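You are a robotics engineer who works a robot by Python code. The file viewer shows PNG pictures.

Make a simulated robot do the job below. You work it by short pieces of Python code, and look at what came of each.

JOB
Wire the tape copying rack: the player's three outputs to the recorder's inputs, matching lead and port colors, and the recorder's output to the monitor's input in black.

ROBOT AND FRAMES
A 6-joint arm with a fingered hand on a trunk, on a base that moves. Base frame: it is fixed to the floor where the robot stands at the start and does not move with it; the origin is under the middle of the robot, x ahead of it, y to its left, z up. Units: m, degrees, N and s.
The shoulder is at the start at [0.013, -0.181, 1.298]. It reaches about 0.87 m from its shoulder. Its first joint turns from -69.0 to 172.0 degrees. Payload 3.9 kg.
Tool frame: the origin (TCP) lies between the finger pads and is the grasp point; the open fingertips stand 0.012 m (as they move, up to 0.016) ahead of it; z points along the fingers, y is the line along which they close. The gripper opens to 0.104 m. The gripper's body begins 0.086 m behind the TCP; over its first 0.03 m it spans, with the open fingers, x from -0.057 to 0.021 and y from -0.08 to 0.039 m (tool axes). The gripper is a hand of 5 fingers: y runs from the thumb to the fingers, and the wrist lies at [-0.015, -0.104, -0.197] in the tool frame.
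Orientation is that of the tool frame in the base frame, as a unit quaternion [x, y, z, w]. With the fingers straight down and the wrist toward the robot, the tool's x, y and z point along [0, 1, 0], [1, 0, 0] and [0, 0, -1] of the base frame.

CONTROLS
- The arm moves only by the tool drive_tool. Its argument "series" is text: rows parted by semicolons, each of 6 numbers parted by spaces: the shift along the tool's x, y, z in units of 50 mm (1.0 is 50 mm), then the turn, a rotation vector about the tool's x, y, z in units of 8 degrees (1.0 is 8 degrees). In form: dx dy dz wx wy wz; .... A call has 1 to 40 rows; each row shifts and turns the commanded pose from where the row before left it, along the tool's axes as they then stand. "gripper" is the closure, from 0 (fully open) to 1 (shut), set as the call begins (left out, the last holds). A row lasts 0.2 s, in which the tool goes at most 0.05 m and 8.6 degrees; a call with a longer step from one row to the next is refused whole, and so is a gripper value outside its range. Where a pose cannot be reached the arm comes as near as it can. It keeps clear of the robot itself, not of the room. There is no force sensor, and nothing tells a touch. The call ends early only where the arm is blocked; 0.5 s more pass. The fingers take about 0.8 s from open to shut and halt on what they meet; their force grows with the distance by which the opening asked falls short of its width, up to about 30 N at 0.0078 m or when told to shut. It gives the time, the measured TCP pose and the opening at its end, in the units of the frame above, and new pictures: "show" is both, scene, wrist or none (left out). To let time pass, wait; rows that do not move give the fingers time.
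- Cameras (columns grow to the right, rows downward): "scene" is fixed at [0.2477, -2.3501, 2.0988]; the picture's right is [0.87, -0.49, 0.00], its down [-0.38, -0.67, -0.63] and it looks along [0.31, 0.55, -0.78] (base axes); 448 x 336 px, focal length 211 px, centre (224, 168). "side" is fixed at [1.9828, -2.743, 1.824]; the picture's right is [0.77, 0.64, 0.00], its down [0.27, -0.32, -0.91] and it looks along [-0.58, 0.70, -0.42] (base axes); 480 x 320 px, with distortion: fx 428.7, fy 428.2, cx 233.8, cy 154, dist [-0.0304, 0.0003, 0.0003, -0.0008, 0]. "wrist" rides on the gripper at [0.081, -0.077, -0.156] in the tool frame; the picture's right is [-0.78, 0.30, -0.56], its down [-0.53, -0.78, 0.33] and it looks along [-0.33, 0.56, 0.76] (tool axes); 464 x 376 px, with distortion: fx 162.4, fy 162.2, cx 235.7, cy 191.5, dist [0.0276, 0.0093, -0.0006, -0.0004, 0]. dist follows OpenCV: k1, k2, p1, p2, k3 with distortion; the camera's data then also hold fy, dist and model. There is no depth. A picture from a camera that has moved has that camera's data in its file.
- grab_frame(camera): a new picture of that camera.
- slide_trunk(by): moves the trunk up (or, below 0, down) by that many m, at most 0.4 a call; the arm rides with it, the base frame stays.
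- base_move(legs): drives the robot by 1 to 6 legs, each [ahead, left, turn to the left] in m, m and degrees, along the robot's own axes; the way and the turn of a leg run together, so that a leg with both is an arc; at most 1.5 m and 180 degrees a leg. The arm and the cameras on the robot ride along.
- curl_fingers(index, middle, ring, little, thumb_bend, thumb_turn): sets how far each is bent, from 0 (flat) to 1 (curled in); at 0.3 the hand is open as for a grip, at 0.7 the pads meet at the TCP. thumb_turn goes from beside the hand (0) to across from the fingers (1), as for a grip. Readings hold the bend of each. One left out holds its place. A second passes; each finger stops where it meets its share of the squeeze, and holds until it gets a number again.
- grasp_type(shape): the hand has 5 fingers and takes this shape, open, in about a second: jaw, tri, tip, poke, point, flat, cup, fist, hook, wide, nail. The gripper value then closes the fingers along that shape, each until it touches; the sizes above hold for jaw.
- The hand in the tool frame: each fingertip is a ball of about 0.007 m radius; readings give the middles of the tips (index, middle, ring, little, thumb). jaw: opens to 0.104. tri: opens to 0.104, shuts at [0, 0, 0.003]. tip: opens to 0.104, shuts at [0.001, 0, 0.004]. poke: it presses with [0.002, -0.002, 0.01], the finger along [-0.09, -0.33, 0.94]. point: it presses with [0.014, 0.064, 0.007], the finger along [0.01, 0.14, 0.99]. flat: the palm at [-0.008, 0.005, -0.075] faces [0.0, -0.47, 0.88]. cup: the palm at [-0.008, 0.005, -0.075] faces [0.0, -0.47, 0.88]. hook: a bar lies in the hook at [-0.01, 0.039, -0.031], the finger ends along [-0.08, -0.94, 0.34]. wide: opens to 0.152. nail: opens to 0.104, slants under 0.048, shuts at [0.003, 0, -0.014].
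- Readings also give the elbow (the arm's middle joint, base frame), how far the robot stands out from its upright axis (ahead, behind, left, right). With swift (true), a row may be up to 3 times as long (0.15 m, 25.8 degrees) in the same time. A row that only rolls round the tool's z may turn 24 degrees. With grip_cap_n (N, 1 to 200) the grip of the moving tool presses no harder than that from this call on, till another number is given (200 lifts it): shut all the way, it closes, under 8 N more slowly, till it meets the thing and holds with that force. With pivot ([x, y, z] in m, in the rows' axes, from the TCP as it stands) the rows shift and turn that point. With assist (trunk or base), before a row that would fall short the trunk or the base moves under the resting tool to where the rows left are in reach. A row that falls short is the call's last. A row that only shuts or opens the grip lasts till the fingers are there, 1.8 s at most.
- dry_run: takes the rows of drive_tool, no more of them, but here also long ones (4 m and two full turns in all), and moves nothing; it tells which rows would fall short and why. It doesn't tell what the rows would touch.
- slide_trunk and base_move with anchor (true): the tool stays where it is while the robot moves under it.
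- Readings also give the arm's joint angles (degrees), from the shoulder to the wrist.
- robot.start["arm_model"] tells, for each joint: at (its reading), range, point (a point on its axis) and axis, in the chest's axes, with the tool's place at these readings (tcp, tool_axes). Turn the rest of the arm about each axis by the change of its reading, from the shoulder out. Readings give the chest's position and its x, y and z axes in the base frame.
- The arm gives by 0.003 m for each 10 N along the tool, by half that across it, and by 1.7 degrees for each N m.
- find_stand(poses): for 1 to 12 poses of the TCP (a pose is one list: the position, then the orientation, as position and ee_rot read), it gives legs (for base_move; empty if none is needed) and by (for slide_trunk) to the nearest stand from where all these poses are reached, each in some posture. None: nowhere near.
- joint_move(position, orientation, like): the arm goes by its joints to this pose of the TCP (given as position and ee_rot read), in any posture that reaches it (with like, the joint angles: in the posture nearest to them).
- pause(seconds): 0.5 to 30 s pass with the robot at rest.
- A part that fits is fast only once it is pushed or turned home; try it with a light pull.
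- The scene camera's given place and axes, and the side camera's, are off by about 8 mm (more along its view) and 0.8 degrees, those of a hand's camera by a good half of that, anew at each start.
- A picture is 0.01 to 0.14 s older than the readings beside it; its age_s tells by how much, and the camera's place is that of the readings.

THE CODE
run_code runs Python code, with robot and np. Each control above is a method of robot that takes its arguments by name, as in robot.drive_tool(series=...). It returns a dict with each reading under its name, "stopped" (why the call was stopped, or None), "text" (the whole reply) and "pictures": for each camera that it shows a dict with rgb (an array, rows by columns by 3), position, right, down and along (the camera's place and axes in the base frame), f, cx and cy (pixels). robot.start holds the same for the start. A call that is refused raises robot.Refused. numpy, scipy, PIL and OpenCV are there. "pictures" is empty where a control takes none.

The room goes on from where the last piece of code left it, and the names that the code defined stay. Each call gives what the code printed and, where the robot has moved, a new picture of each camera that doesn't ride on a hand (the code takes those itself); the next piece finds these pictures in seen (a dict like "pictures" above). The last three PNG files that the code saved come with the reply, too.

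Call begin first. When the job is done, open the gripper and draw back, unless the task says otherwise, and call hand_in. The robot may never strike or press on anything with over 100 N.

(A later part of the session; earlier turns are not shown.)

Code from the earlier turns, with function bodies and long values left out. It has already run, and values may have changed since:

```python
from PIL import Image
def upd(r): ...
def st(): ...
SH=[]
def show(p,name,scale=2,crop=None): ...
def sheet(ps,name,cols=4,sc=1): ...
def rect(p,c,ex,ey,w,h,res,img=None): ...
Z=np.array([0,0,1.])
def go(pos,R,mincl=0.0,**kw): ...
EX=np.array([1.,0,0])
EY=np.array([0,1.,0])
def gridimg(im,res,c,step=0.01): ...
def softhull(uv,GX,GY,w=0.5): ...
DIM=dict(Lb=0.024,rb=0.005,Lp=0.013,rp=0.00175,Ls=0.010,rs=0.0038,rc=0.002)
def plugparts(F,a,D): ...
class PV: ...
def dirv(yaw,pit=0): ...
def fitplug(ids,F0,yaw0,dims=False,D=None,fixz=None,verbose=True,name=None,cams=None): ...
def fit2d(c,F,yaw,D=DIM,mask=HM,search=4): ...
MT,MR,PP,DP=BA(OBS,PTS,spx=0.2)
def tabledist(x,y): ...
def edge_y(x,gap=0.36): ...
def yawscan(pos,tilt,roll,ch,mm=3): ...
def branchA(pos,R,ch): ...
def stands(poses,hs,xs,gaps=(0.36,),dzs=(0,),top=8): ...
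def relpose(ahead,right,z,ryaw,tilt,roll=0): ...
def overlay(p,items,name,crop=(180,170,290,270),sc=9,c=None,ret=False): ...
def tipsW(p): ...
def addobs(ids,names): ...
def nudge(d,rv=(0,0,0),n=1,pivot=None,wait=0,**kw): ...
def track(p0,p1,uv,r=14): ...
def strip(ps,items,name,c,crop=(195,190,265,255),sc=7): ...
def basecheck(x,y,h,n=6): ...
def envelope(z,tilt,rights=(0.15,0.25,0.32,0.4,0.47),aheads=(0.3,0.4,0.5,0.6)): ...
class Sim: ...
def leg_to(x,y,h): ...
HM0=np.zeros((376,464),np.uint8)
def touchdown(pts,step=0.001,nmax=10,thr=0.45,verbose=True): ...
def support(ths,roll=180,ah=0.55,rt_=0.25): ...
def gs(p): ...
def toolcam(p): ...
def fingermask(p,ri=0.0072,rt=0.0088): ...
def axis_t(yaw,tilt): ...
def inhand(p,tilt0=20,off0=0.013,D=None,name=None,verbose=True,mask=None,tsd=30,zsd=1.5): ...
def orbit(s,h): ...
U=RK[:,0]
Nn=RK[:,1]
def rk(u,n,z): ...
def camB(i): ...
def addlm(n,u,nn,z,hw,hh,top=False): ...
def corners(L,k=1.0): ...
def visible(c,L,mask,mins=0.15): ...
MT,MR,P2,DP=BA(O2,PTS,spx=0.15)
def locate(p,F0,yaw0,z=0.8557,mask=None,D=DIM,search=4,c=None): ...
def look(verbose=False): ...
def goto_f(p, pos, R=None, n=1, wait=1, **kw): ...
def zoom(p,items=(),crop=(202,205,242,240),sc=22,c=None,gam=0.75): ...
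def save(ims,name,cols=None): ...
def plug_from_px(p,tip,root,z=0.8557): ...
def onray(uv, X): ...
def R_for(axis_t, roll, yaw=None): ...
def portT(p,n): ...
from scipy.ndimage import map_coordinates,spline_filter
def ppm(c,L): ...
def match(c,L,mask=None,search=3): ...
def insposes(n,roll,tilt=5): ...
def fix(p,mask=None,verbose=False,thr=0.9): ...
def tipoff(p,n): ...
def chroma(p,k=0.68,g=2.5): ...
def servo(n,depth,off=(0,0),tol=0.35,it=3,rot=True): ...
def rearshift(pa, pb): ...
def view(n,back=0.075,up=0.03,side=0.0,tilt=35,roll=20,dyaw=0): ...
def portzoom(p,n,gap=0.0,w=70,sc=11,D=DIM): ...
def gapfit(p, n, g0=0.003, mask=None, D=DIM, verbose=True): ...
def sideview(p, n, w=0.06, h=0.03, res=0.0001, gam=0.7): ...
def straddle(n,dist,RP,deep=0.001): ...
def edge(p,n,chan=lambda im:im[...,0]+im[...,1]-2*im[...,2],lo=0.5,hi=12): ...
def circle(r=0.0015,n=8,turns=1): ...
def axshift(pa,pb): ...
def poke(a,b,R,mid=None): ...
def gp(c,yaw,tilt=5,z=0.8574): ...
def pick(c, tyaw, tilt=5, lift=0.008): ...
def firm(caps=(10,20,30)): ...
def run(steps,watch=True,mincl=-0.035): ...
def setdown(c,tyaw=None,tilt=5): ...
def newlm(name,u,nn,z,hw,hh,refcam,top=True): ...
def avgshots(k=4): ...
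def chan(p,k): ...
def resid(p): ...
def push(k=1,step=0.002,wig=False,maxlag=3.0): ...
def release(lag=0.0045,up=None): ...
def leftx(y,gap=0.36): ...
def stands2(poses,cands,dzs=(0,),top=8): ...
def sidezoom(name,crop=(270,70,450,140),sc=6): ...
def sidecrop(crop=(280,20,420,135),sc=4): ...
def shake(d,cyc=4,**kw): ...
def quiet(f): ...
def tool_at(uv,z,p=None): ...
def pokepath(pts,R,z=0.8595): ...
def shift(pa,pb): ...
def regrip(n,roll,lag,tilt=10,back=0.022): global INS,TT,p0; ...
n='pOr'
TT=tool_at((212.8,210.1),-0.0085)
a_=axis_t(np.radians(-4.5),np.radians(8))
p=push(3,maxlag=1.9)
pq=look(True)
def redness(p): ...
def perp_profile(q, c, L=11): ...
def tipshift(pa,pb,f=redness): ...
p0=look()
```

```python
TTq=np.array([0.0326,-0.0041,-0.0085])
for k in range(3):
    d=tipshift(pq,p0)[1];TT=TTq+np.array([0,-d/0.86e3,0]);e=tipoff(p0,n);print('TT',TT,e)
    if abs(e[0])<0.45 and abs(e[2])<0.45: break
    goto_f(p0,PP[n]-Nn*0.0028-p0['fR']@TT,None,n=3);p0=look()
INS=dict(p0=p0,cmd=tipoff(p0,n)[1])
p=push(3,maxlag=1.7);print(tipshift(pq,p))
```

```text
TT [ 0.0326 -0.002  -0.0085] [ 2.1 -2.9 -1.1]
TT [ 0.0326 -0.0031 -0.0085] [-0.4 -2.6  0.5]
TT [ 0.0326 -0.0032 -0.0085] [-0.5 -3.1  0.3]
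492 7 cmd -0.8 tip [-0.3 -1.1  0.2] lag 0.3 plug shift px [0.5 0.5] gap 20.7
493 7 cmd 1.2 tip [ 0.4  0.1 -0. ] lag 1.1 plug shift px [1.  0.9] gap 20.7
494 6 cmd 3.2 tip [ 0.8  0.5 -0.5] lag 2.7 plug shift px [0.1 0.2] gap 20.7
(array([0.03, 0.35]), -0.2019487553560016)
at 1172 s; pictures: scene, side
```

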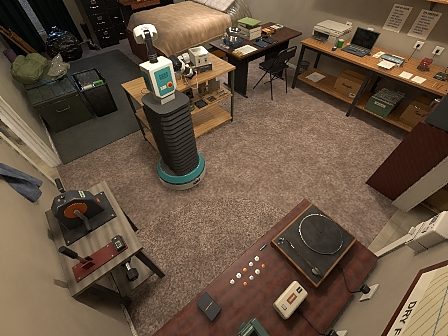

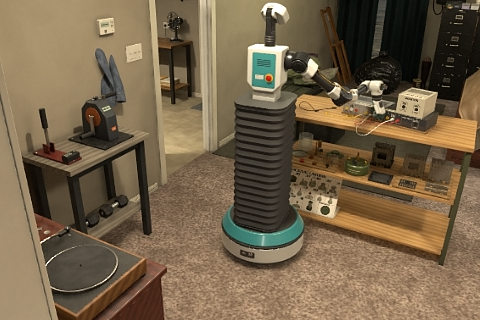

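```python
nudge(-Nn*0.0052,n=2,wait=1);p0=look()
d=tipshift(pq,p0)[1];TT=TTq+np.array([0,-d/0.86e3,0]);ray_=(TT-MT)/(TT-MT)[2];TT=TT+ray_*0.0015;print(TT,tipoff(p0,n))
goto_f(p0,PP[n]-Nn*0.002-p0['fR']@TT,None,n=3);p0=look();print(tipoff(p0,n),tipshift(pq,p0))
INS=dict(p0=p0,cmd=tipoff(p0,n)[1])
p=push(2,step=0.0017,maxlag=1.5);print(tipshift(pq,p))
p=push(1,step=0.0,wig=True,maxlag=9);print(tipshift(pq,p))
p=push(1,step=0.0017,maxlag=9);print(tipshift(pq,p))
```

```text
[ 0.0321 -0.0032 -0.007 ] [-0.1 -2.3 -1.3]
[-0.1 -2.8 -0.3] (array([-0.01,  0.43]), -0.3189001863903288)
497 7 cmd -1.1 tip [ 0.1 -0.4 -0.3] lag -0.7 plug shift px [0.8 0.6] gap 19.4
498 7 cmd 0.6 tip [ 0.1 -0.1 -0.6] lag 0.7 plug shift px [0.8 0.7] gap 19.4
(array([-0.11,  0.54]), -0.5637435602302231)
499 7 cmd 0.6 tip [-0.3  1.4  0.7] lag -0.8 plug shift px [1.1 1.1] gap 19.8
(array([-0.08,  0.8 ]), -0.6958527585816942)
500 7 cmd 2.3 tip [-0.3  2.3  0.7] lag 0.0 plug shift px [2.1 1.5] gap 19.8
(array([-0.05,  0.77]), -0.6224799638315046)
at 1181 s; pictures: scene, side
```

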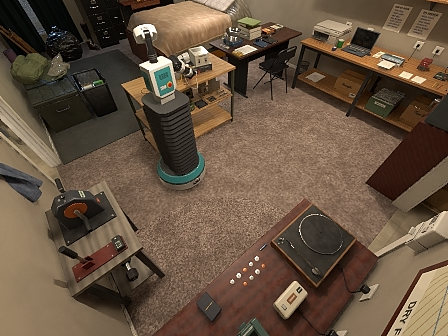

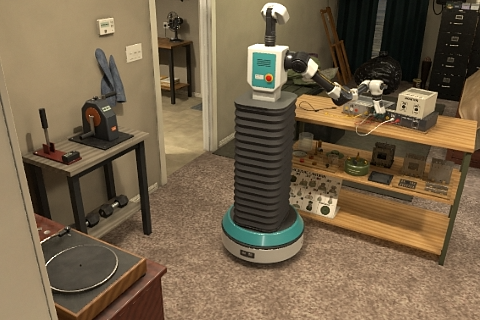

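```python
p=push(2,step=0.002,maxlag=2.0);print(tipshift(pq,p))
save([zoom(q,[(TT-a_*DIM['Lp'],a_)],crop=(210,198,260,236),sc=12,gam=0.6) for q in (p0,p)],'a');save([sideview(q,n) for q in (p0,p)],'b',1)
```

```text
501 7 cmd 4.3 tip [-0.2  3.6  0.7] lag 0.7 plug shift px [2.2 1.7] gap 19.8
502 7 cmd 6.3 tip [0.1 4.5 0.3] lag 1.8 plug shift px [2.6 1.8] gap 19.0
(array([-0.18,  0.69]), -0.7978836390407884)
at 1183 s; pictures: scene, side, a.png, b.png
```

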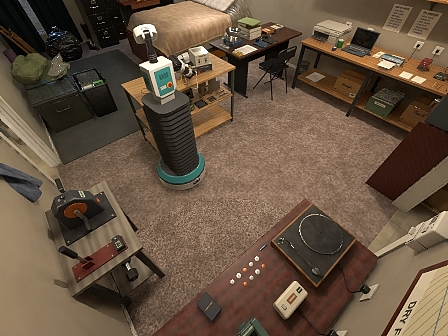

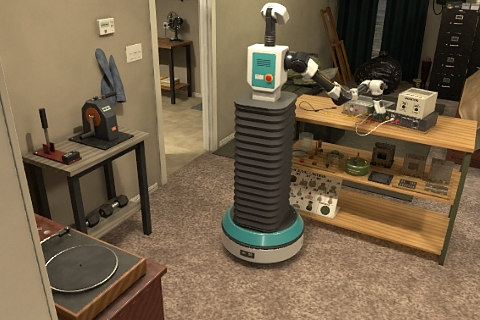

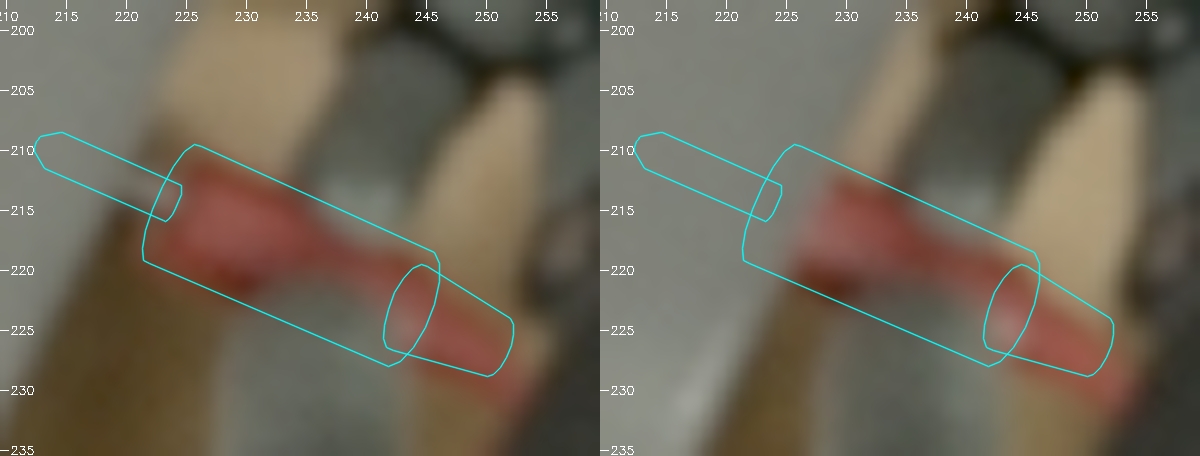

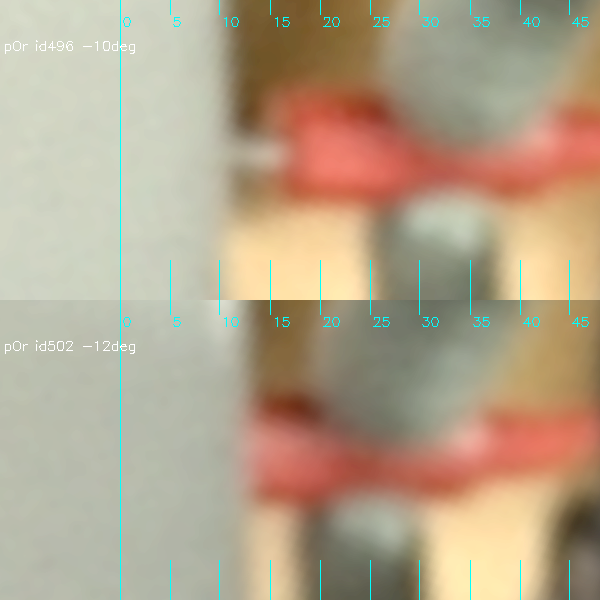

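```python
p=push(4,wig=True,maxlag=3.0)
lag=INS['cmd']-tipoff(p,n)[1]
sv=sideview(p,n)
assert tipoff(p,n)[1]>8
po=regrip(n,30,lag*1e-3)
save([sv]+[sideview(q,n) for q in (po,p0)],'a',1)
```

```text
503 7 cmd 8.3 tip [0.1 7.3 0.8] lag 1.0 plug shift px ? gap 19.0
504 7 cmd 10.3 tip [-0.   8.2  0.8] lag 2.1 plug shift px ? gap 19.0
505 7 cmd 12.3 tip [0.2 9.  0.9] lag 3.3 plug shift px ? gap 19.0
eased [-0.1  8.6  1. ]
open [-0.4 10.  -0.3]
G err [-0.5 -0.5 -0.4] 7
15 ('gap 21.4', [0.0038, 0.009, -0.0136], [0.0028, -0.0123, -0.0157])
30 ('gap 19.1', [0.0042, 0.008, -0.0138], [0.003, -0.0109, -0.0163])
at 1202 s; pictures: scene, side, a.png
```

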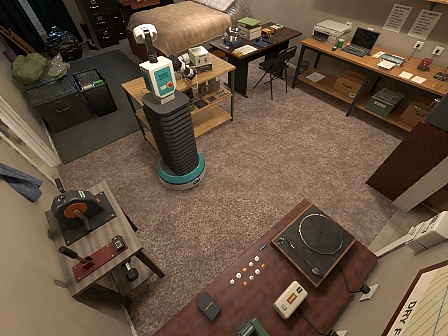

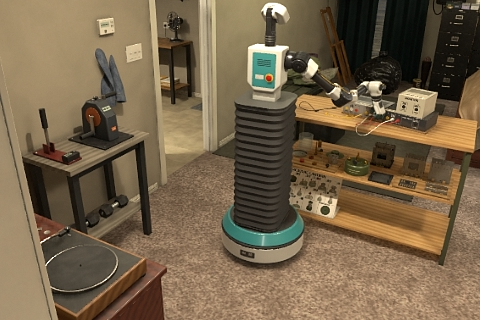

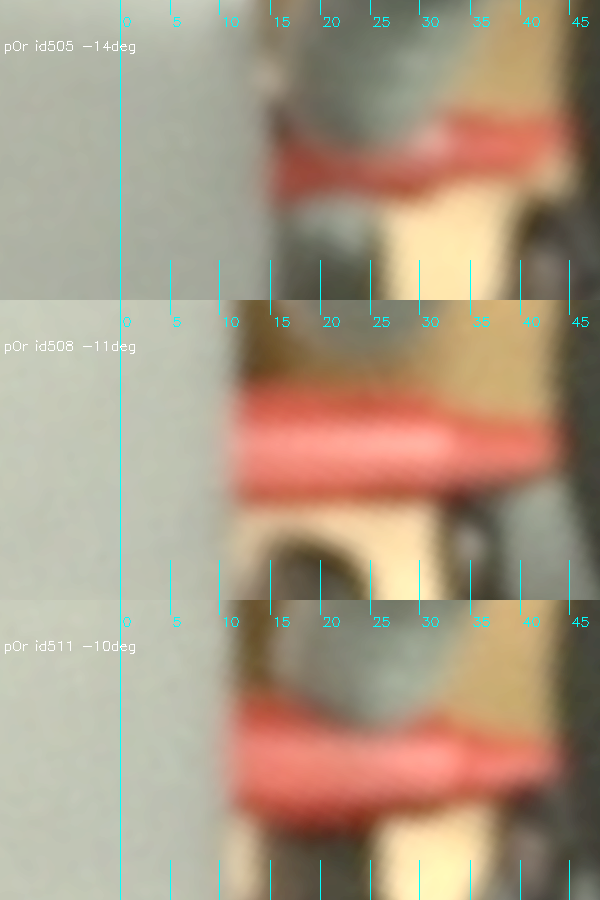

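```python
p=push(1,step=0.002,wig=False)
p=push(5,wig=True,maxlag=4.8)
save([sideview(q,n) for q in (p0,p)],'a',1)
```

```text
512 7 cmd 10.7 tip [ 0.4  9.4 -0.1] lag 1.3 plug shift px [0.4 0.2] gap 19.6
513 7 cmd 12.7 tip [ 0.9  9.9 -0.4] lag 2.8 plug shift px [0.2 0.5] gap 18.3
514 7 cmd 14.7 tip [ 1.1 10.5 -0.8] lag 4.2 plug shift px [0.3 0.8] gap 18.5
515 7 cmd 16.7 tip [ 0.9 11.9 -0.8] lag 4.8 plug shift px [0.5 0.8] gap 18.8
516 7 cmd 18.7 tip [ 0.6 14.3 -0.9] lag 4.4 plug shift px [1.3 0.7] gap 17.9
517 7 cmd 20.7 tip [ 0.8 15.6 -1.2] lag 5.1 plug shift px [1.  0.7] gap 18.1
at 1219 s; pictures: scene, side, a.png
```

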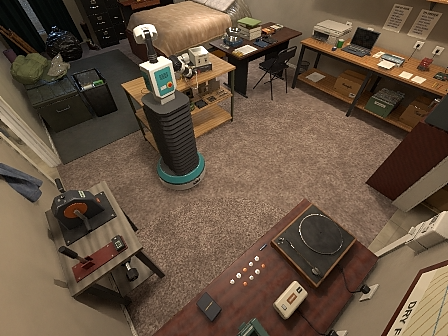

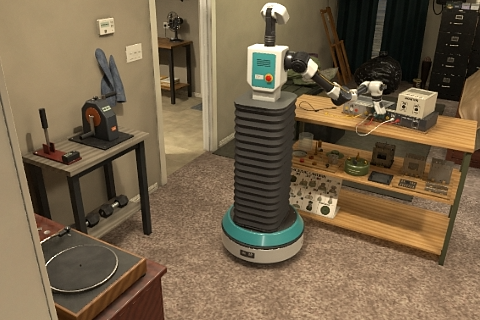

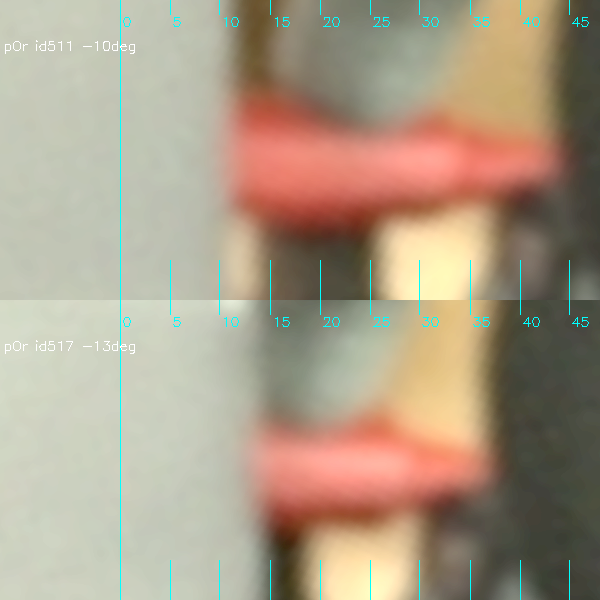

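```python
p=push(1,step=0.0015,wig=True,maxlag=9)
sv=sideview(p,n)
release(0.0055)
nudge(-Nn*0.025+Z*0.012,n=2)
vb=view(n,0.075,0.04,0.0,25,15)
save([sv]+[sideview(vb,k) for k in ('pOr','pOw','pOy','rIw','rIr')],'a',2);show(vb,'b',2);st()
```

```text
518 7 cmd 22.2 tip [ 1.1 16.1 -1.4] lag 6.1 plug shift px [1.2 1.1] gap 18.6
eased [ 0.3 14.9 -1. ]
fix 521 16 dp [0.6 0.  0.1] [ 0.13 -0.1  -0.07] med px 0.05
t 1230.1 pos [1.0221, -0.141, 0.922] q [0.723, 0.644, 0.067, -0.24] w 0.0215 J [-8.4, 57.7, 0.0, 101.4, 25.7, -81.2, 132.6] elbow [1.0171, -0.5441, 1.1186]
at 1230 s; pictures: scene, side, a.png, b.png
```

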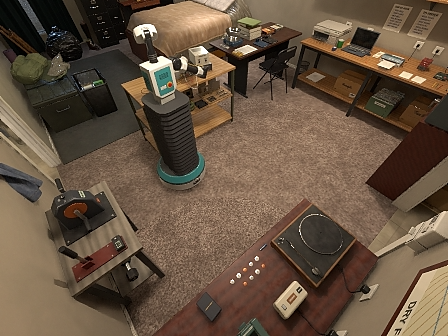

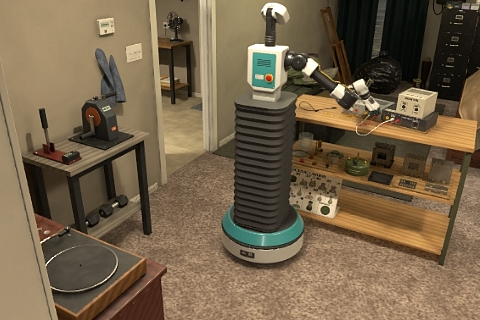

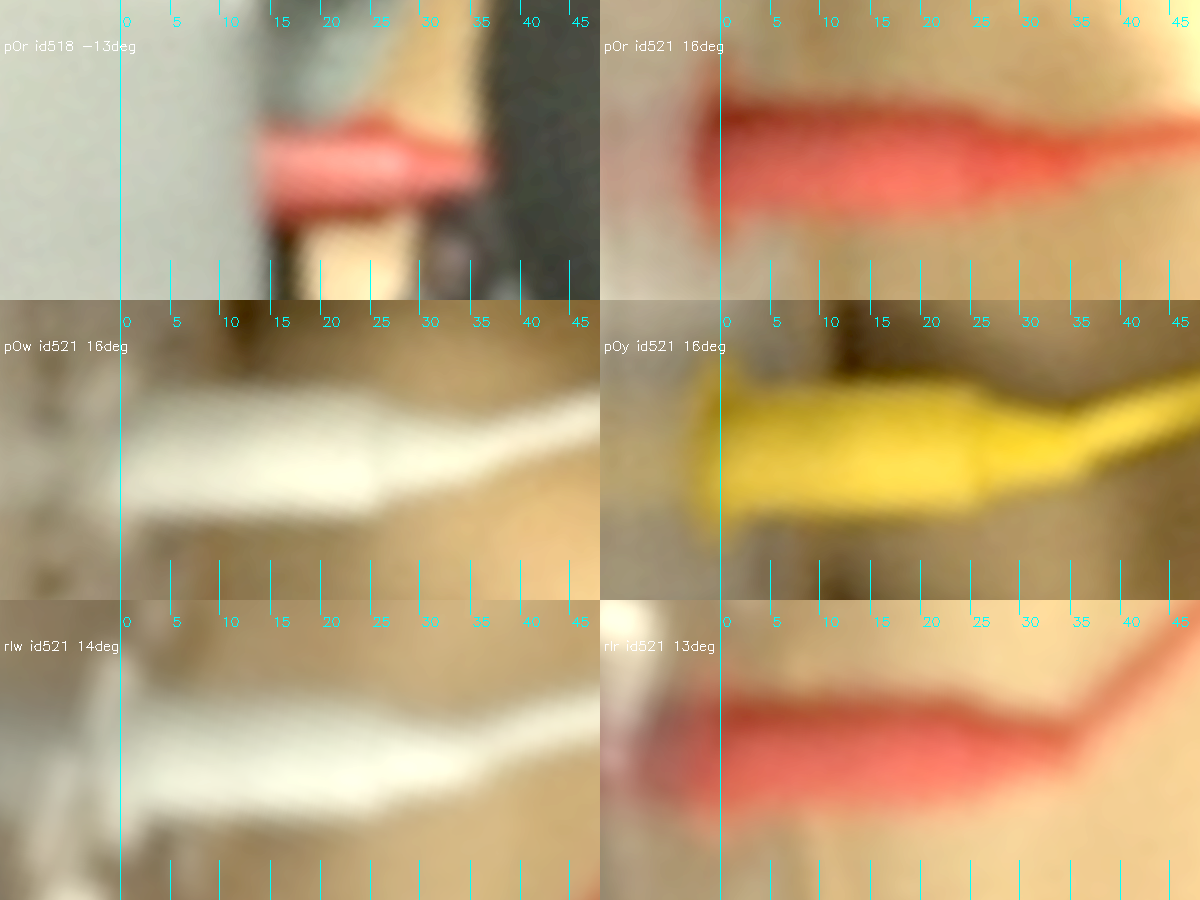

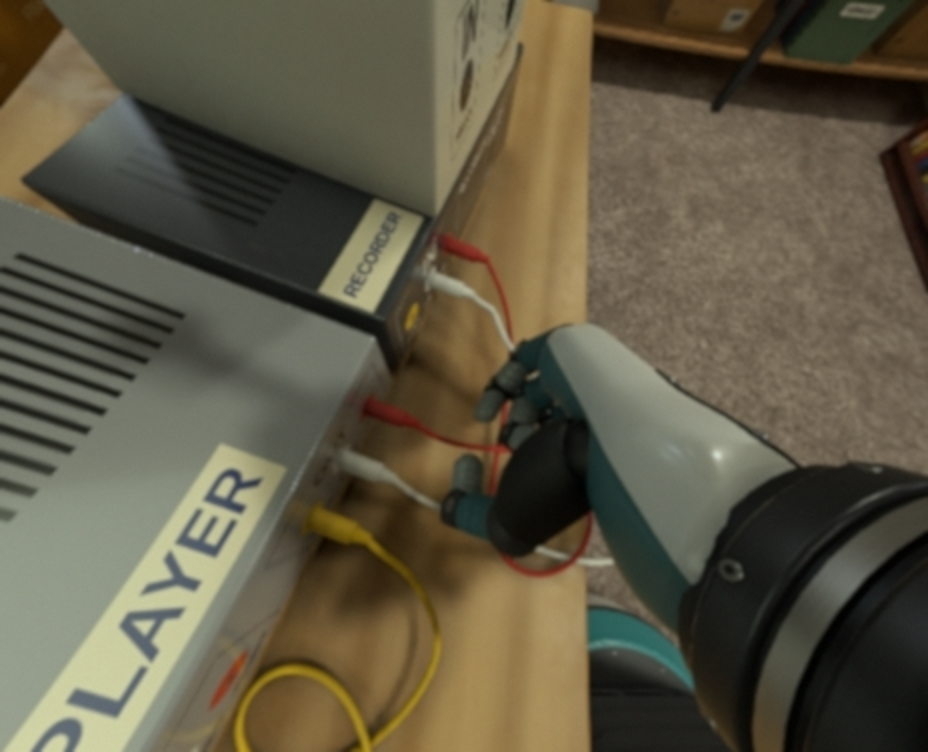

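```python
upd(robot.drive_tool(series='0 0 0 0 0 0',gripper=0.78,grip_cap_n=5))
s=Sim();s.arm(*gp([0.99,-0.16],98,15,z=0.97)).arm(*gp([0.90,-0.17],112,12,z=0.965)).base(0.44,-0.712,98).arm(*gp([0.712,-0.175],97,7.5,z=0.89))
assert s.ok
run(s.steps,watch=False);p=look(True)
Image.fromarray(gridimg(rect(p['fix'],[0.72,-0.15,0.8557],EX,EY,0.16,0.12,0.00018),0.00018,[0.72,-0.15],0.01)).save('a.png')
F,yw=locate(p,[0.7082,-0.137,0.8557],92,mask=np.maximum(HM0,fingermask(p)),search=2)
overlay(p,[(F,dirv(np.radians(yw)))],'b',crop=(170,160,290,280),sc=5,c=p['fix'])
```

```text
arm m 16 cl 0.042 [ -2  46 108   7 -99 108] tcp [ 0.99  -0.158  0.955] base [  0.578  -0.676 105.5  ] gap 0.353 ahead/right [0.39 0.53]
arm m 13 cl 0.061 [   2   29  114   -7 -102   88] tcp [ 0.9   -0.169  0.95 ] base [  0.578  -0.676 105.5  ] gap 0.353 ahead/right [0.4  0.44]
base m 13 cl 0.07 [   2   29  114   -7 -102   88] tcp [ 0.825 -0.251  0.95 ] base [ 0.44  -0.712 98.   ] gap 0.368 ahead/right [0.4  0.44]
arm m 14 cl -0.005 [ 21   1  80 -36 -94  88] tcp [ 0.712 -0.175  0.875] base [ 0.44  -0.712 98.   ] gap 0.368 ahead/right [0.49 0.34]
arm 1231.9 [0.991, -0.1576, 0.9544] [0.5785, -0.6763, 105.5] gap 37.5 [  0  46   0 107   7 -99 108]
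arm 1233.9 [0.8987, -0.169, 0.9518] [0.5785, -0.6763, 105.5] gap 37.5 [   4   29    0  114   -7 -102   87]
base 1235.8 [0.8201, -0.2523, 0.9511] [0.4316, -0.7124, 97.7] gap 37.5 [   4   29    0  114   -7 -102   87]
arm 1237.9 [0.7139, -0.1737, 0.8751] [0.4317, -0.7124, 97.7] gap 37.5 [ 22   2   0  80 -35 -94  88]
fix 526 9 dp [-0.4 -0.6 -0.2] [-0.01 -0.06 -0.08] med px 0.04
F [ 0.7037 -0.1311  0.8557] yaw 101.5 rms 8.5 frac 1.00
at 1238 s; pictures: scene, side, a.png, b.png
```

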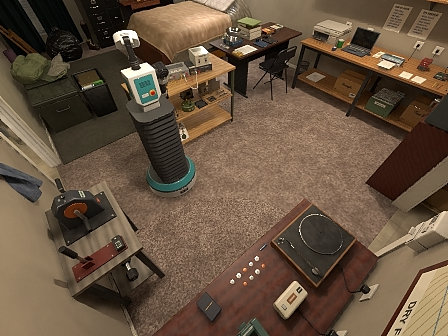

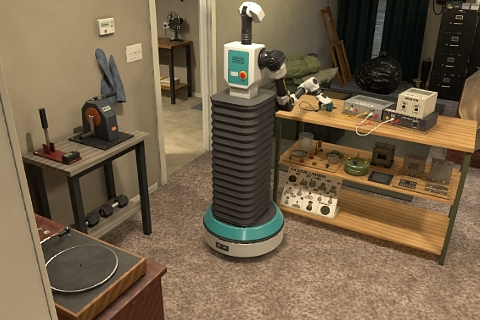

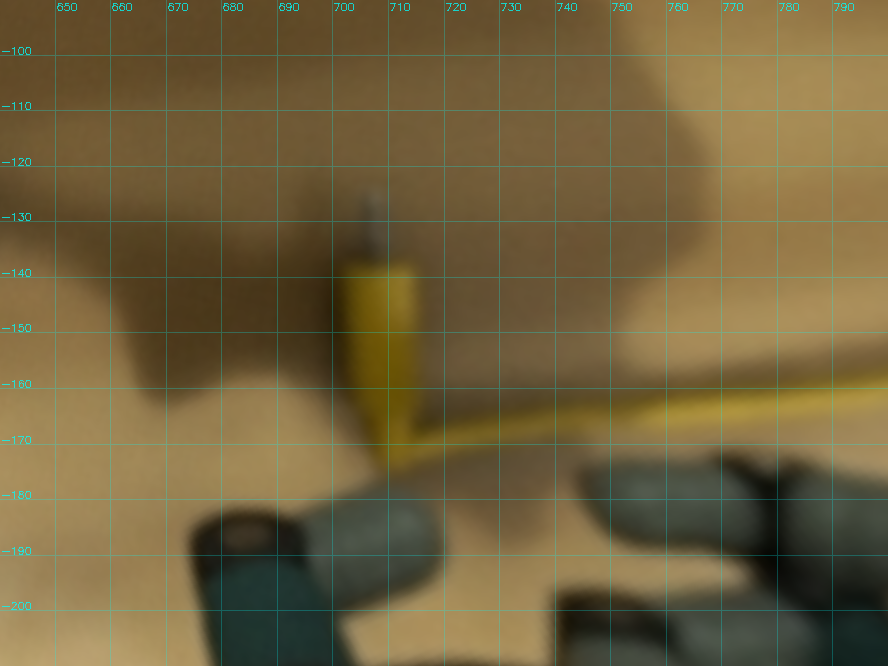

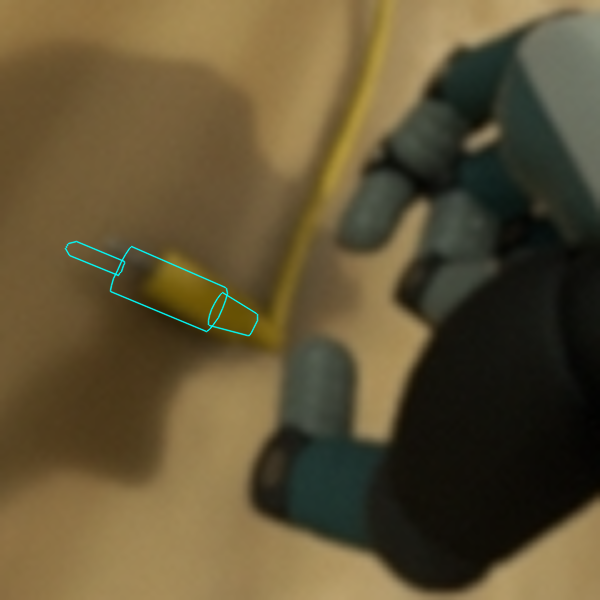

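```python
F=np.array([0.7085,-0.1378,0.8557]);yw=93.5
ps=list(pick(F-dirv(np.radians(yw))*0.016,yw,tilt=7.5))
ps.append(firm((10,15)))
save([zoom(q,crop=(200,190,270,250),sc=6) for q in ps],'c',2)
o=stands(insposes('rIy',-25,9),range(85,125,5),np.arange(0.5,0.8,0.03),gaps=(0.355,),top=6)
```

```text
fix 527 8 dp [-0.4 -0.  -0.9] [-0.06 -0.01 -0.04] med px 0.03
hover err [-0.3 -0.7  0.5]
('gap 23.5', [0.0043, 0.01, -0.0142], [0.0022, -0.0133, -0.0161])
('gap 23.2', [0.0034, 0.0098, -0.0138], [0.0022, -0.0133, -0.0161])
10 ('gap 21.0', [0.0029, 0.0092, -0.0144], [0.0025, -0.0118, -0.0147])
15 ('gap 20.7', [0.0036, 0.0086, -0.014], [0.0018, -0.0119, -0.0158])
(31, 110, 0.56, -0.681, 0, [[22, 36, 46, -31, -75, 108], [6, 39, 66, -22, -84, 111]], 0.027)
(31, 120, 0.53, -0.686, 0, [[4, 49, 50, -11, -76, 116], [-18, 57, 71, 1, -84, 127]], 0.027)
(30, 95, 0.68, -0.661, 0, [[33, 9, 47, -56, -80, 105], [21, 9, 65, -54, -85, 101]], 0.027)
(30, 100, 0.62, -0.671, 0, [[31, 20, 45, -47, -77, 106], [18, 21, 64, -42, -84, 103]], 0.027)
(30, 105, 0.59, -0.676, 0, [[27, 28, 46, -39, -76, 107], [13, 30, 66, -33, -85, 106]], 0.027)
(29, 115, 0.53, -0.686, 0, [[16, 43, 44, -22, -73, 111], [-4, 49, 66, -11, -82, 117]], 0.027)
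at 1246 s; pictures: scene, side, c.png
```

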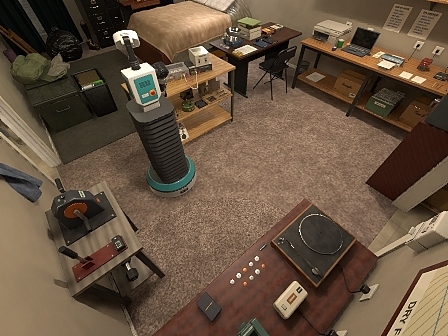

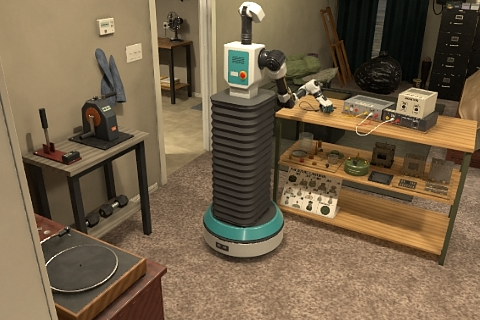

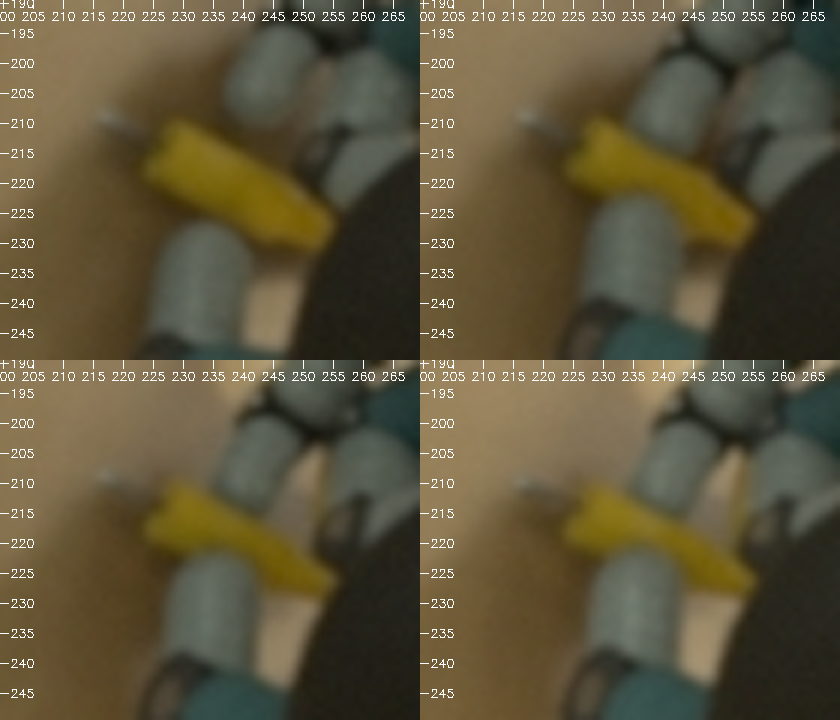

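```python
n='rIy';TT=np.array([0.031,-0.003,-0.0088]);a_=axis_t(np.radians(-2),np.radians(8));RI=R_for(a_,-25)
s=Sim();s.arm(*gp([0.725,-0.165],95,9,z=0.91)).arm(*gp([0.79,-0.21],98,18,z=0.97)).arm(*gp([0.86,-0.235],98,22,z=0.985)).base(0.60,-0.70,100).base(0.62,-0.671,100,True).arm(*gp([1.07,-0.2],92,18,z=0.97)).arm(PP[n]-Nn*0.05+Z*0.04-RI@TT,RI)
assert s.ok
pp=run(s.steps);p=look(True);print(tipoff(p,n));show(p,'b',2);sheet(pp[1:4]+pp[5:6],'c',2)
save([zoom(p,[(TT-a_*DIM['Lp'],a_)],crop=(205,198,255,236),sc=12),zoom(p,[],crop=(205,198,255,236),sc=12)],'a')
```

```text
arm m 20 cl -0.024 [ 23   4  81 -34 -95  89] tcp [ 0.725 -0.165  0.895] base [ 0.432 -0.712 97.7  ] gap 0.368 ahead/right [0.5  0.36]
arm m 16 cl 0.02 [ 12  18 105 -19 -99  89] tcp [ 0.79  -0.207  0.956] base [ 0.432 -0.712 97.7  ] gap 0.368 ahead/right [0.45 0.42]
arm m 16 cl 0.077 [ -1  40 113   1 -95 104] tcp [ 0.86  -0.231  0.971] base [ 0.432 -0.712 97.7  ] gap 0.368 ahead/right [0.42 0.49]
base m 20 cl 0.091 [ -1  40 113   1 -95 104] tcp [ 1.008 -0.202  0.971] base [  0.6  -0.7 100. ] gap 0.38 ahead/right [0.42 0.49]
anch m 17 cl 0.091 [ -6  39 120  -1 -98 107] tcp [ 1.008 -0.202  0.971] base [  0.62   -0.671 100.   ] gap 0.355 ahead/right [0.39 0.46]
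arm m 17 cl 0.076 [ -4  46 110   6 -98 112] tcp [ 1.07  -0.197  0.956] base [  0.62   -0.671 100.   ] gap 0.355 ahead/right [0.39 0.53]
arm m 16 cl 0.045 [ 17  23  73 -40 -92  98] tcp [ 1.108 -0.155  0.925] base [  0.62   -0.671 100.   ] gap 0.355 ahead/right [0.42 0.57]
arm 1246.7 [0.7234, -0.1644, 0.8945] [0.4317, -0.7124, 97.7] gap 20.5 [ 24   3   0  81 -34 -96  89]
arm 1248.4 [0.7921, -0.2078, 0.9553] [0.4317, -0.7124, 97.7] gap 20.5 [  12   18    0  106  -20 -100   88]
arm 1250.2 [0.8595, -0.231, 0.9721] [0.4317, -0.7124, 97.7] gap 20.5 [  0  39   0 114   0 -96 104]
base 1252.7 [1.0073, -0.2023, 0.9707] [0.606, -0.7039, 100.3] gap 20.2 [  0  39   0 114   0 -95 104]
base 1254.3 [1.0057, -0.2032, 0.9716] [0.615, -0.6683, 100.2] gap 21.7 [ -6  41   0 121   0 -98 108]
arm 1255.9 [1.0711, -0.1964, 0.956] [0.615, -0.6683, 100.2] gap 21.7 [ -4  47   0 111   6 -98 112]
arm 1258.3 [1.1078, -0.1529, 0.9231] [0.615, -0.6683, 100.2] gap 21.1 [ 17  24   0  75 -40 -92  98]
fix 540 5 dp [-0.2 -1.5  1.8] [ 0.04 -0.07 -0.06] med px 0.05
[ -0.4 -49.5  39.8]
at 1259 s; pictures: scene, side, b.png, c.png, a.png
```

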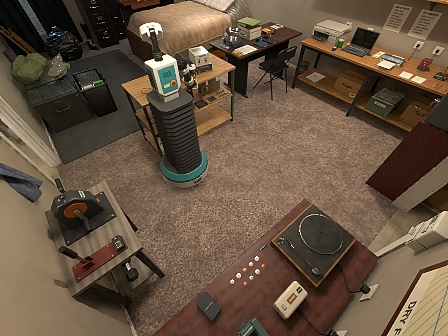

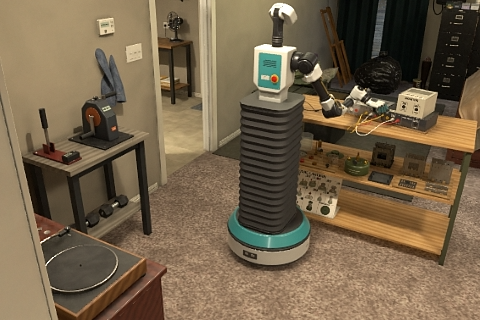

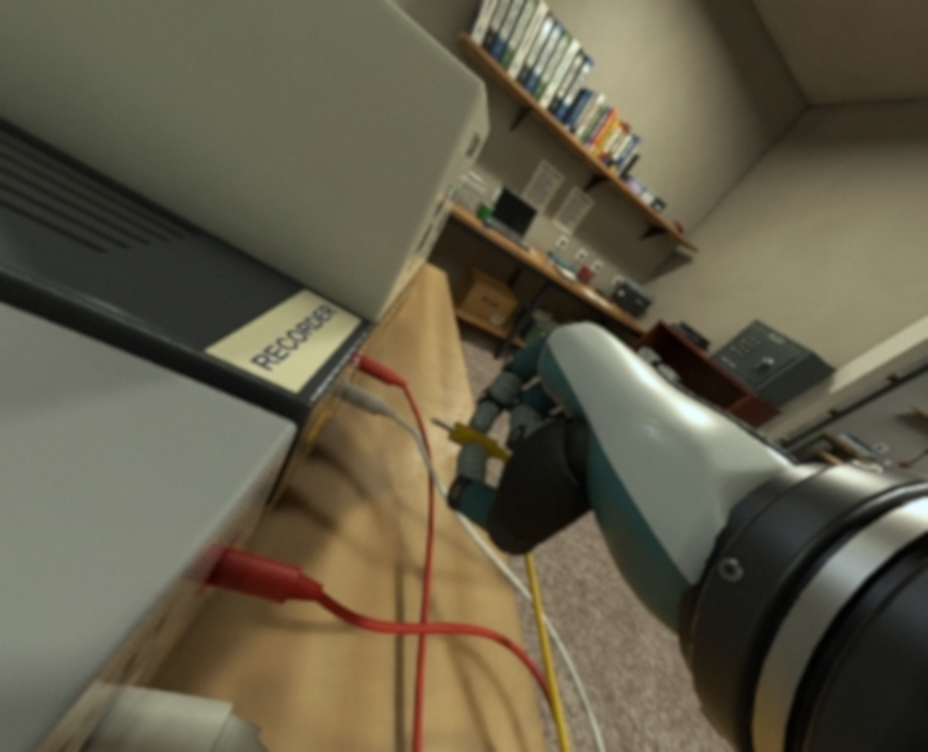

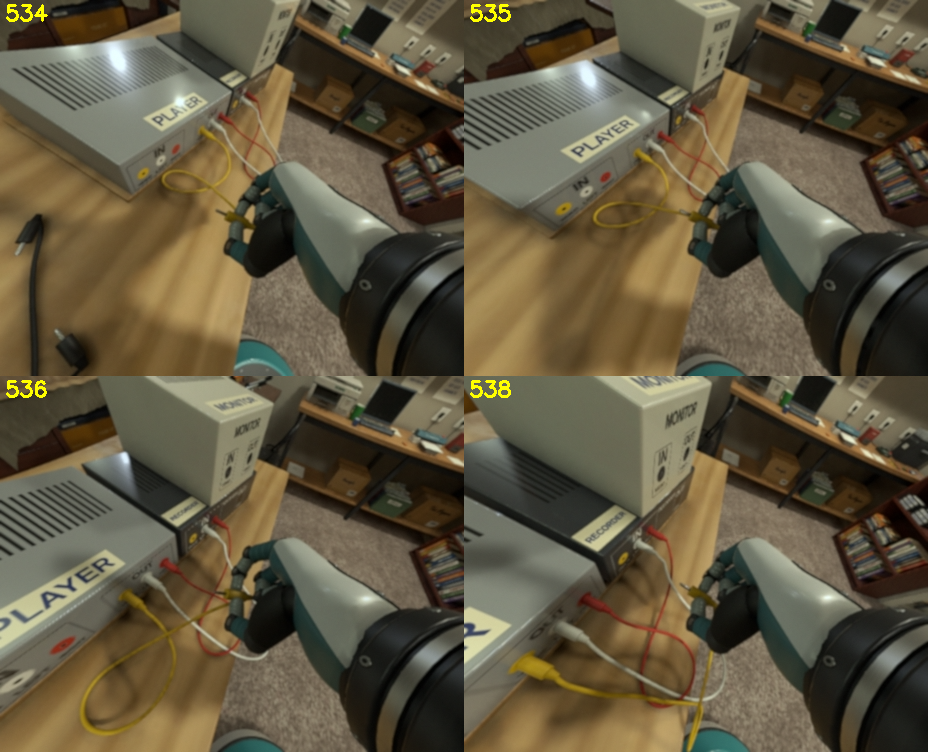

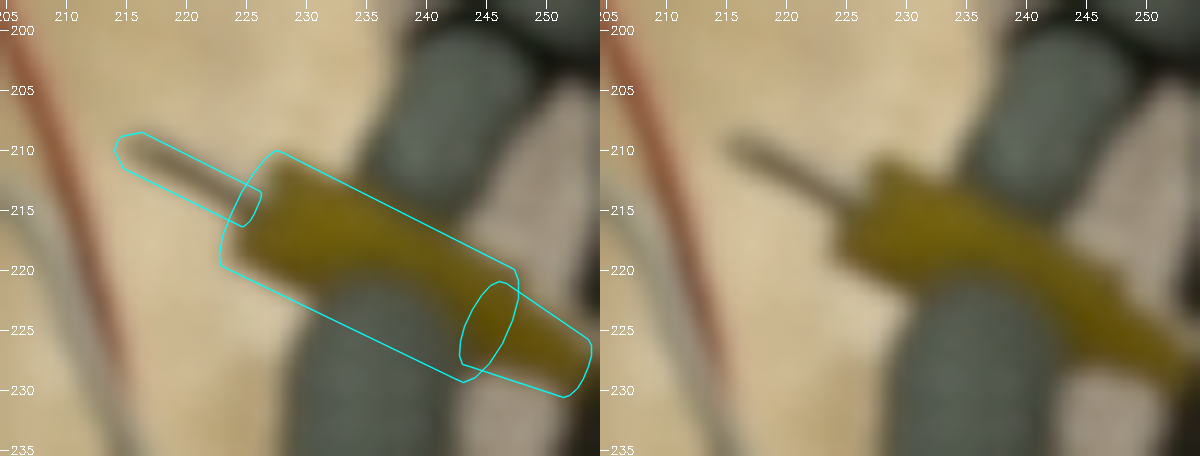

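```python
firm((22,))
TT=tool_at((214.9,209.3),-0.0087);print(TT)
go(PP[n]-Nn*0.022+Z*0.012-RI@TT,RI,-0.03);p=look(True);print(tipoff(p,n))
pq=servo(n,-0.017,it=2)
save([zoom(q,[(TT-a_*DIM['Lp'],a_)],crop=(205,198,255,236),sc=12) for q in (p,pq)],'a');show(pq,'b',2)
```

```text
22 ('gap 20.2', [0.0036, 0.009, -0.0146], [0.0036, -0.0111, -0.0165])
[ 0.0305 -0.0025 -0.0087]
fix 542 5 dp [-0.   1.   0.3] [-0.01 -0.02  0.01] med px 0.05
[ -1.1 -23.5  13.8]
  servo 543 5 [  0.  -16.4   0.7]
  servo 544 5 [  1.4 -16.8  -1. ]
at 1263 s; pictures: scene, side, a.png, b.png
```

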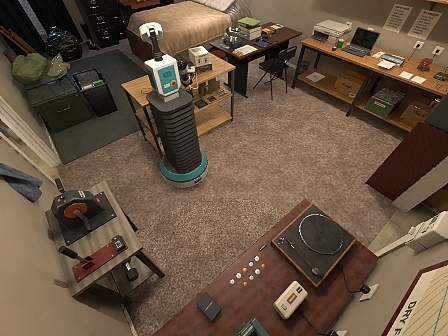

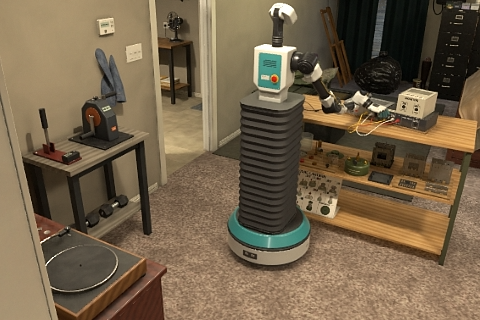

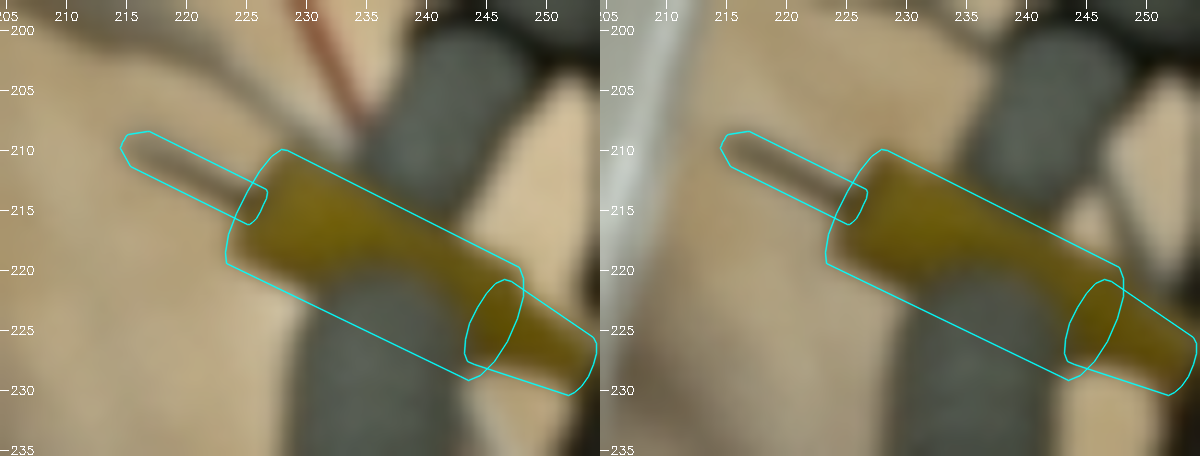

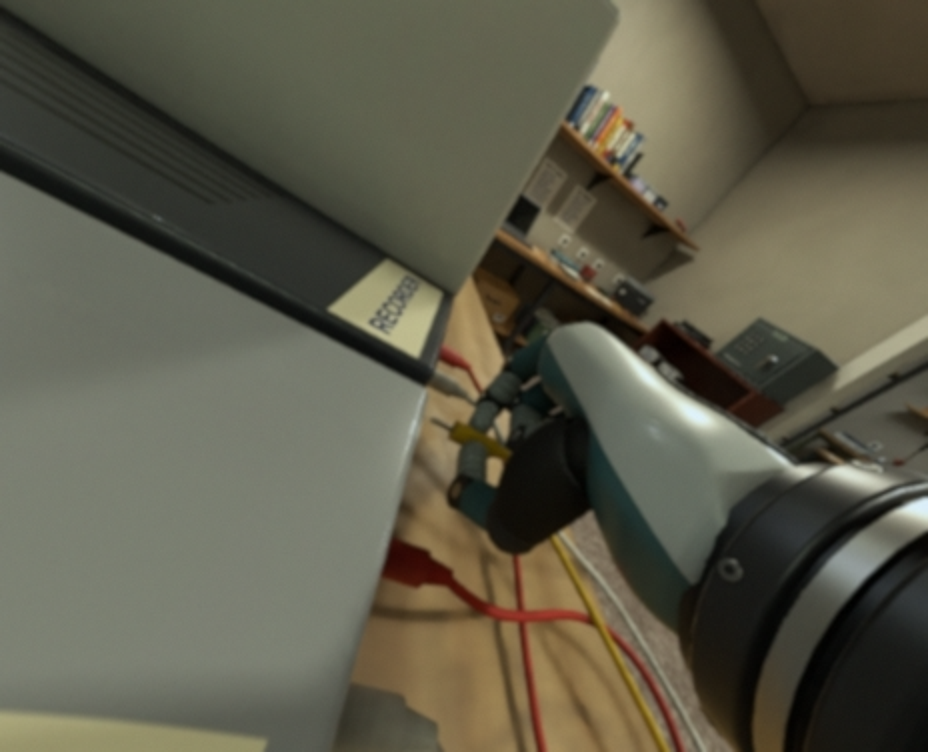

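```python
def approach(n,depths,gain=0.6,off=(0,0)):
    p=SH[-1]
    for d in depths:
        e=tipoff(p,n)*1e-3
        nudge(Nn*(d-e[1])-gain*(U*(e[0]-off[0])+Z*(e[2]-off[1])),n=3,wait=1);p=look();print(p['id'],p['nfix'],tipoff(p,n))
    return p
def enter(n):
    global INS,p0
    p0=SH[-1];INS=dict(p0=p0,cmd=tipoff(p0,n)[1])
    for k in range(7):
        p=push(1,step=0.0017,maxlag=9);t=tipoff(p,n);lag=INS['cmd']-t[1]
        if lag>1.2 and t[1]<3:
            p=push(1,step=0.0,wig=True,maxlag=9);t=tipoff(p,n);lag=INS['cmd']-t[1]
        if lag>2.3 or t[1]>5: break
    return p
approach(n,[-0.012,-0.008,-0.005,-0.0025])
p=enter(n)
save([zoom(q,[(TT-a_*DIM['Lp'],a_)],crop=(210,198,260,236),sc=12) for q in (p0,p)],'a');save([sideview(q,n) for q in (p0,p)],'b',1)
```

```text
545 5 [ -0.3 -13.1   0.5]
546 5 [ 0.2 -7.1 -0.5]
547 5 [ 0.5 -5.8  0.2]
548 5 [ 0.7 -2.7 -0.2]
549 5 cmd -1.0 tip [-0.2 -1.1 -0.1] lag 0.1 plug shift px [-0.1  0.4] gap 19.0
550 5 cmd 0.7 tip [0.4 0.4 0.2] lag 0.3 plug shift px [-0.2  0.1] gap 18.7
551 5 cmd 2.4 tip [-0.4  2.5  0.6] lag -0.1 plug shift px [-0.1 -0.1] gap 18.7
552 5 cmd 4.1 tip [0.2 3.5 0.1] lag 0.6 plug shift px [-0. -0.] gap 18.7
553 5 cmd 5.8 tip [0.1 5.8 0.5] lag 0.0 plug shift px [ 0.1 -0.2] gap 18.7
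at 1274 s; pictures: scene, side, a.png, b.png
```

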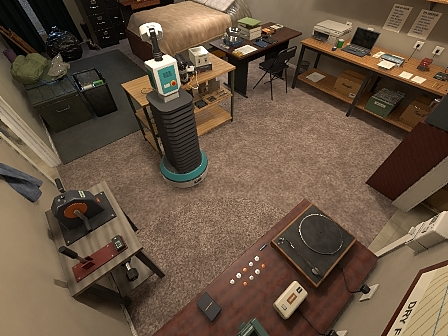

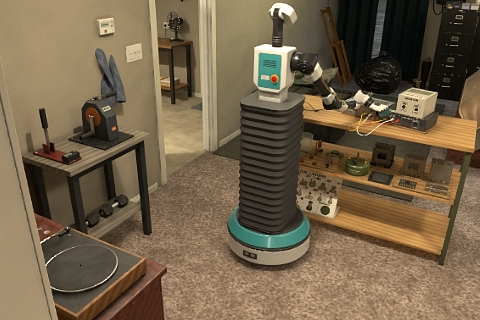

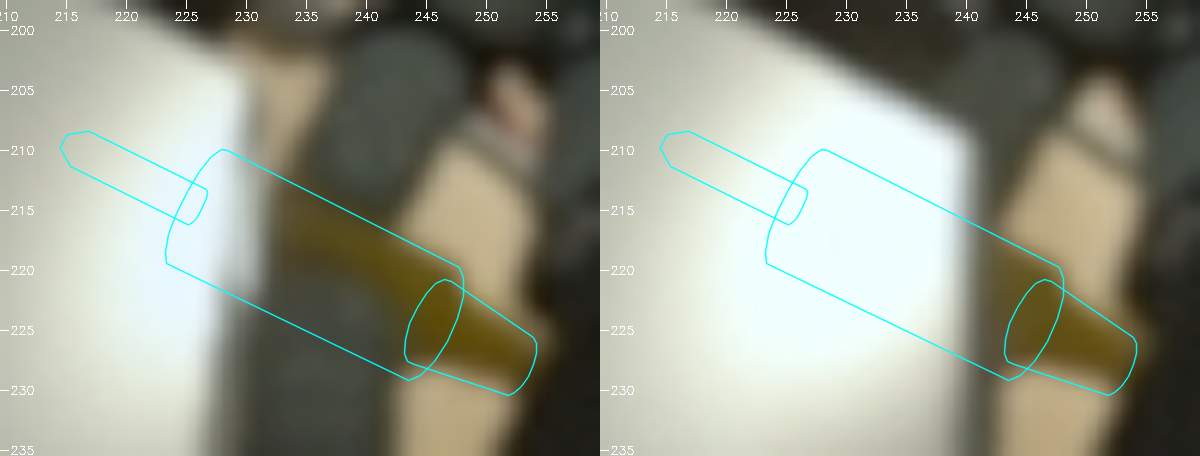

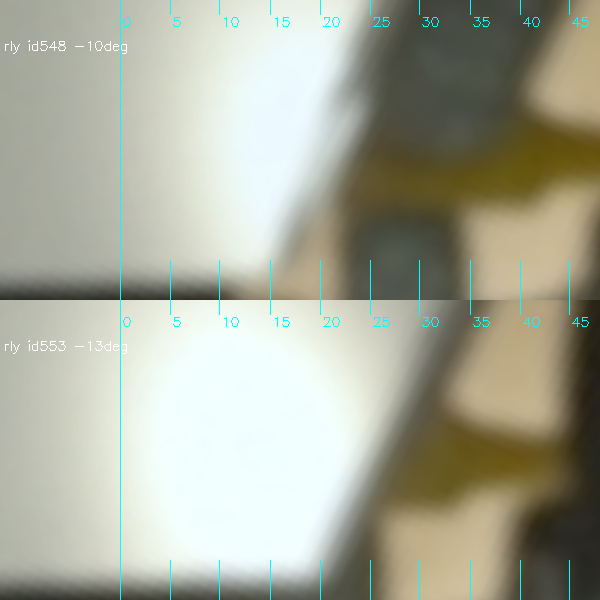

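```python
def shift(pa,pb): return ''
p=push(4,wig=False,maxlag=2.4)
lag=INS['cmd']-tipoff(p,n)[1]
assert tipoff(p,n)[1]>7.5
po=regrip(n,-25,lag*1e-3,tilt=11,back=0.023)
p=push(1,step=0.002,wig=False)
p=push(5,wig=True,maxlag=4.9)
save([sideview(q,n) for q in (po,p0,p)],'a',1);show(p,'b',2)
```

```text
554 5 cmd 7.8 tip [-0.3  7.1  0.5] lag 0.7 plug shift px  gap 18.7
555 5 cmd 9.8 tip [-0.2  7.9  0.6] lag 1.9 plug shift px  gap 18.7
556 5 cmd 11.8 tip [-0.2  8.8  0.2] lag 3.0 plug shift px  gap 19.0
eased [0.1 8.1 0.3]
open [-1.1  9.5  0.3]
G err [ 1.1 -0.5 -0.7] 5
G err [0.4 0.3 0.2] 5
15 ('gap 21.4', [0.0045, 0.0082, -0.0131], [0.002, -0.013, -0.0146])
30 ('gap 20.4', [0.0041, 0.0076, -0.0144], [0.0023, -0.0127, -0.0158])
564 5 cmd 10.7 tip [ 0.9  9.  -0.4] lag 1.7 plug shift px  gap 19.3
565 5 cmd 12.7 tip [-0.   9.8  0.2] lag 2.9 plug shift px  gap 20.1
566 5 cmd 14.7 tip [ 0.5 10.6 -0.4] lag 4.1 plug shift px  gap 19.7
567 5 cmd 16.7 tip [ 0.1 12.9 -0.8] lag 3.8 plug shift px  gap 21.0
568 5 cmd 18.7 tip [-0.1 14.7 -0.3] lag 4.0 plug shift px  gap 19.7
569 5 cmd 20.7 tip [-0.2 15.1 -0.4] lag 5.6 plug shift px  gap 19.7
at 1306 s; pictures: scene, side, a.png, b.png
```

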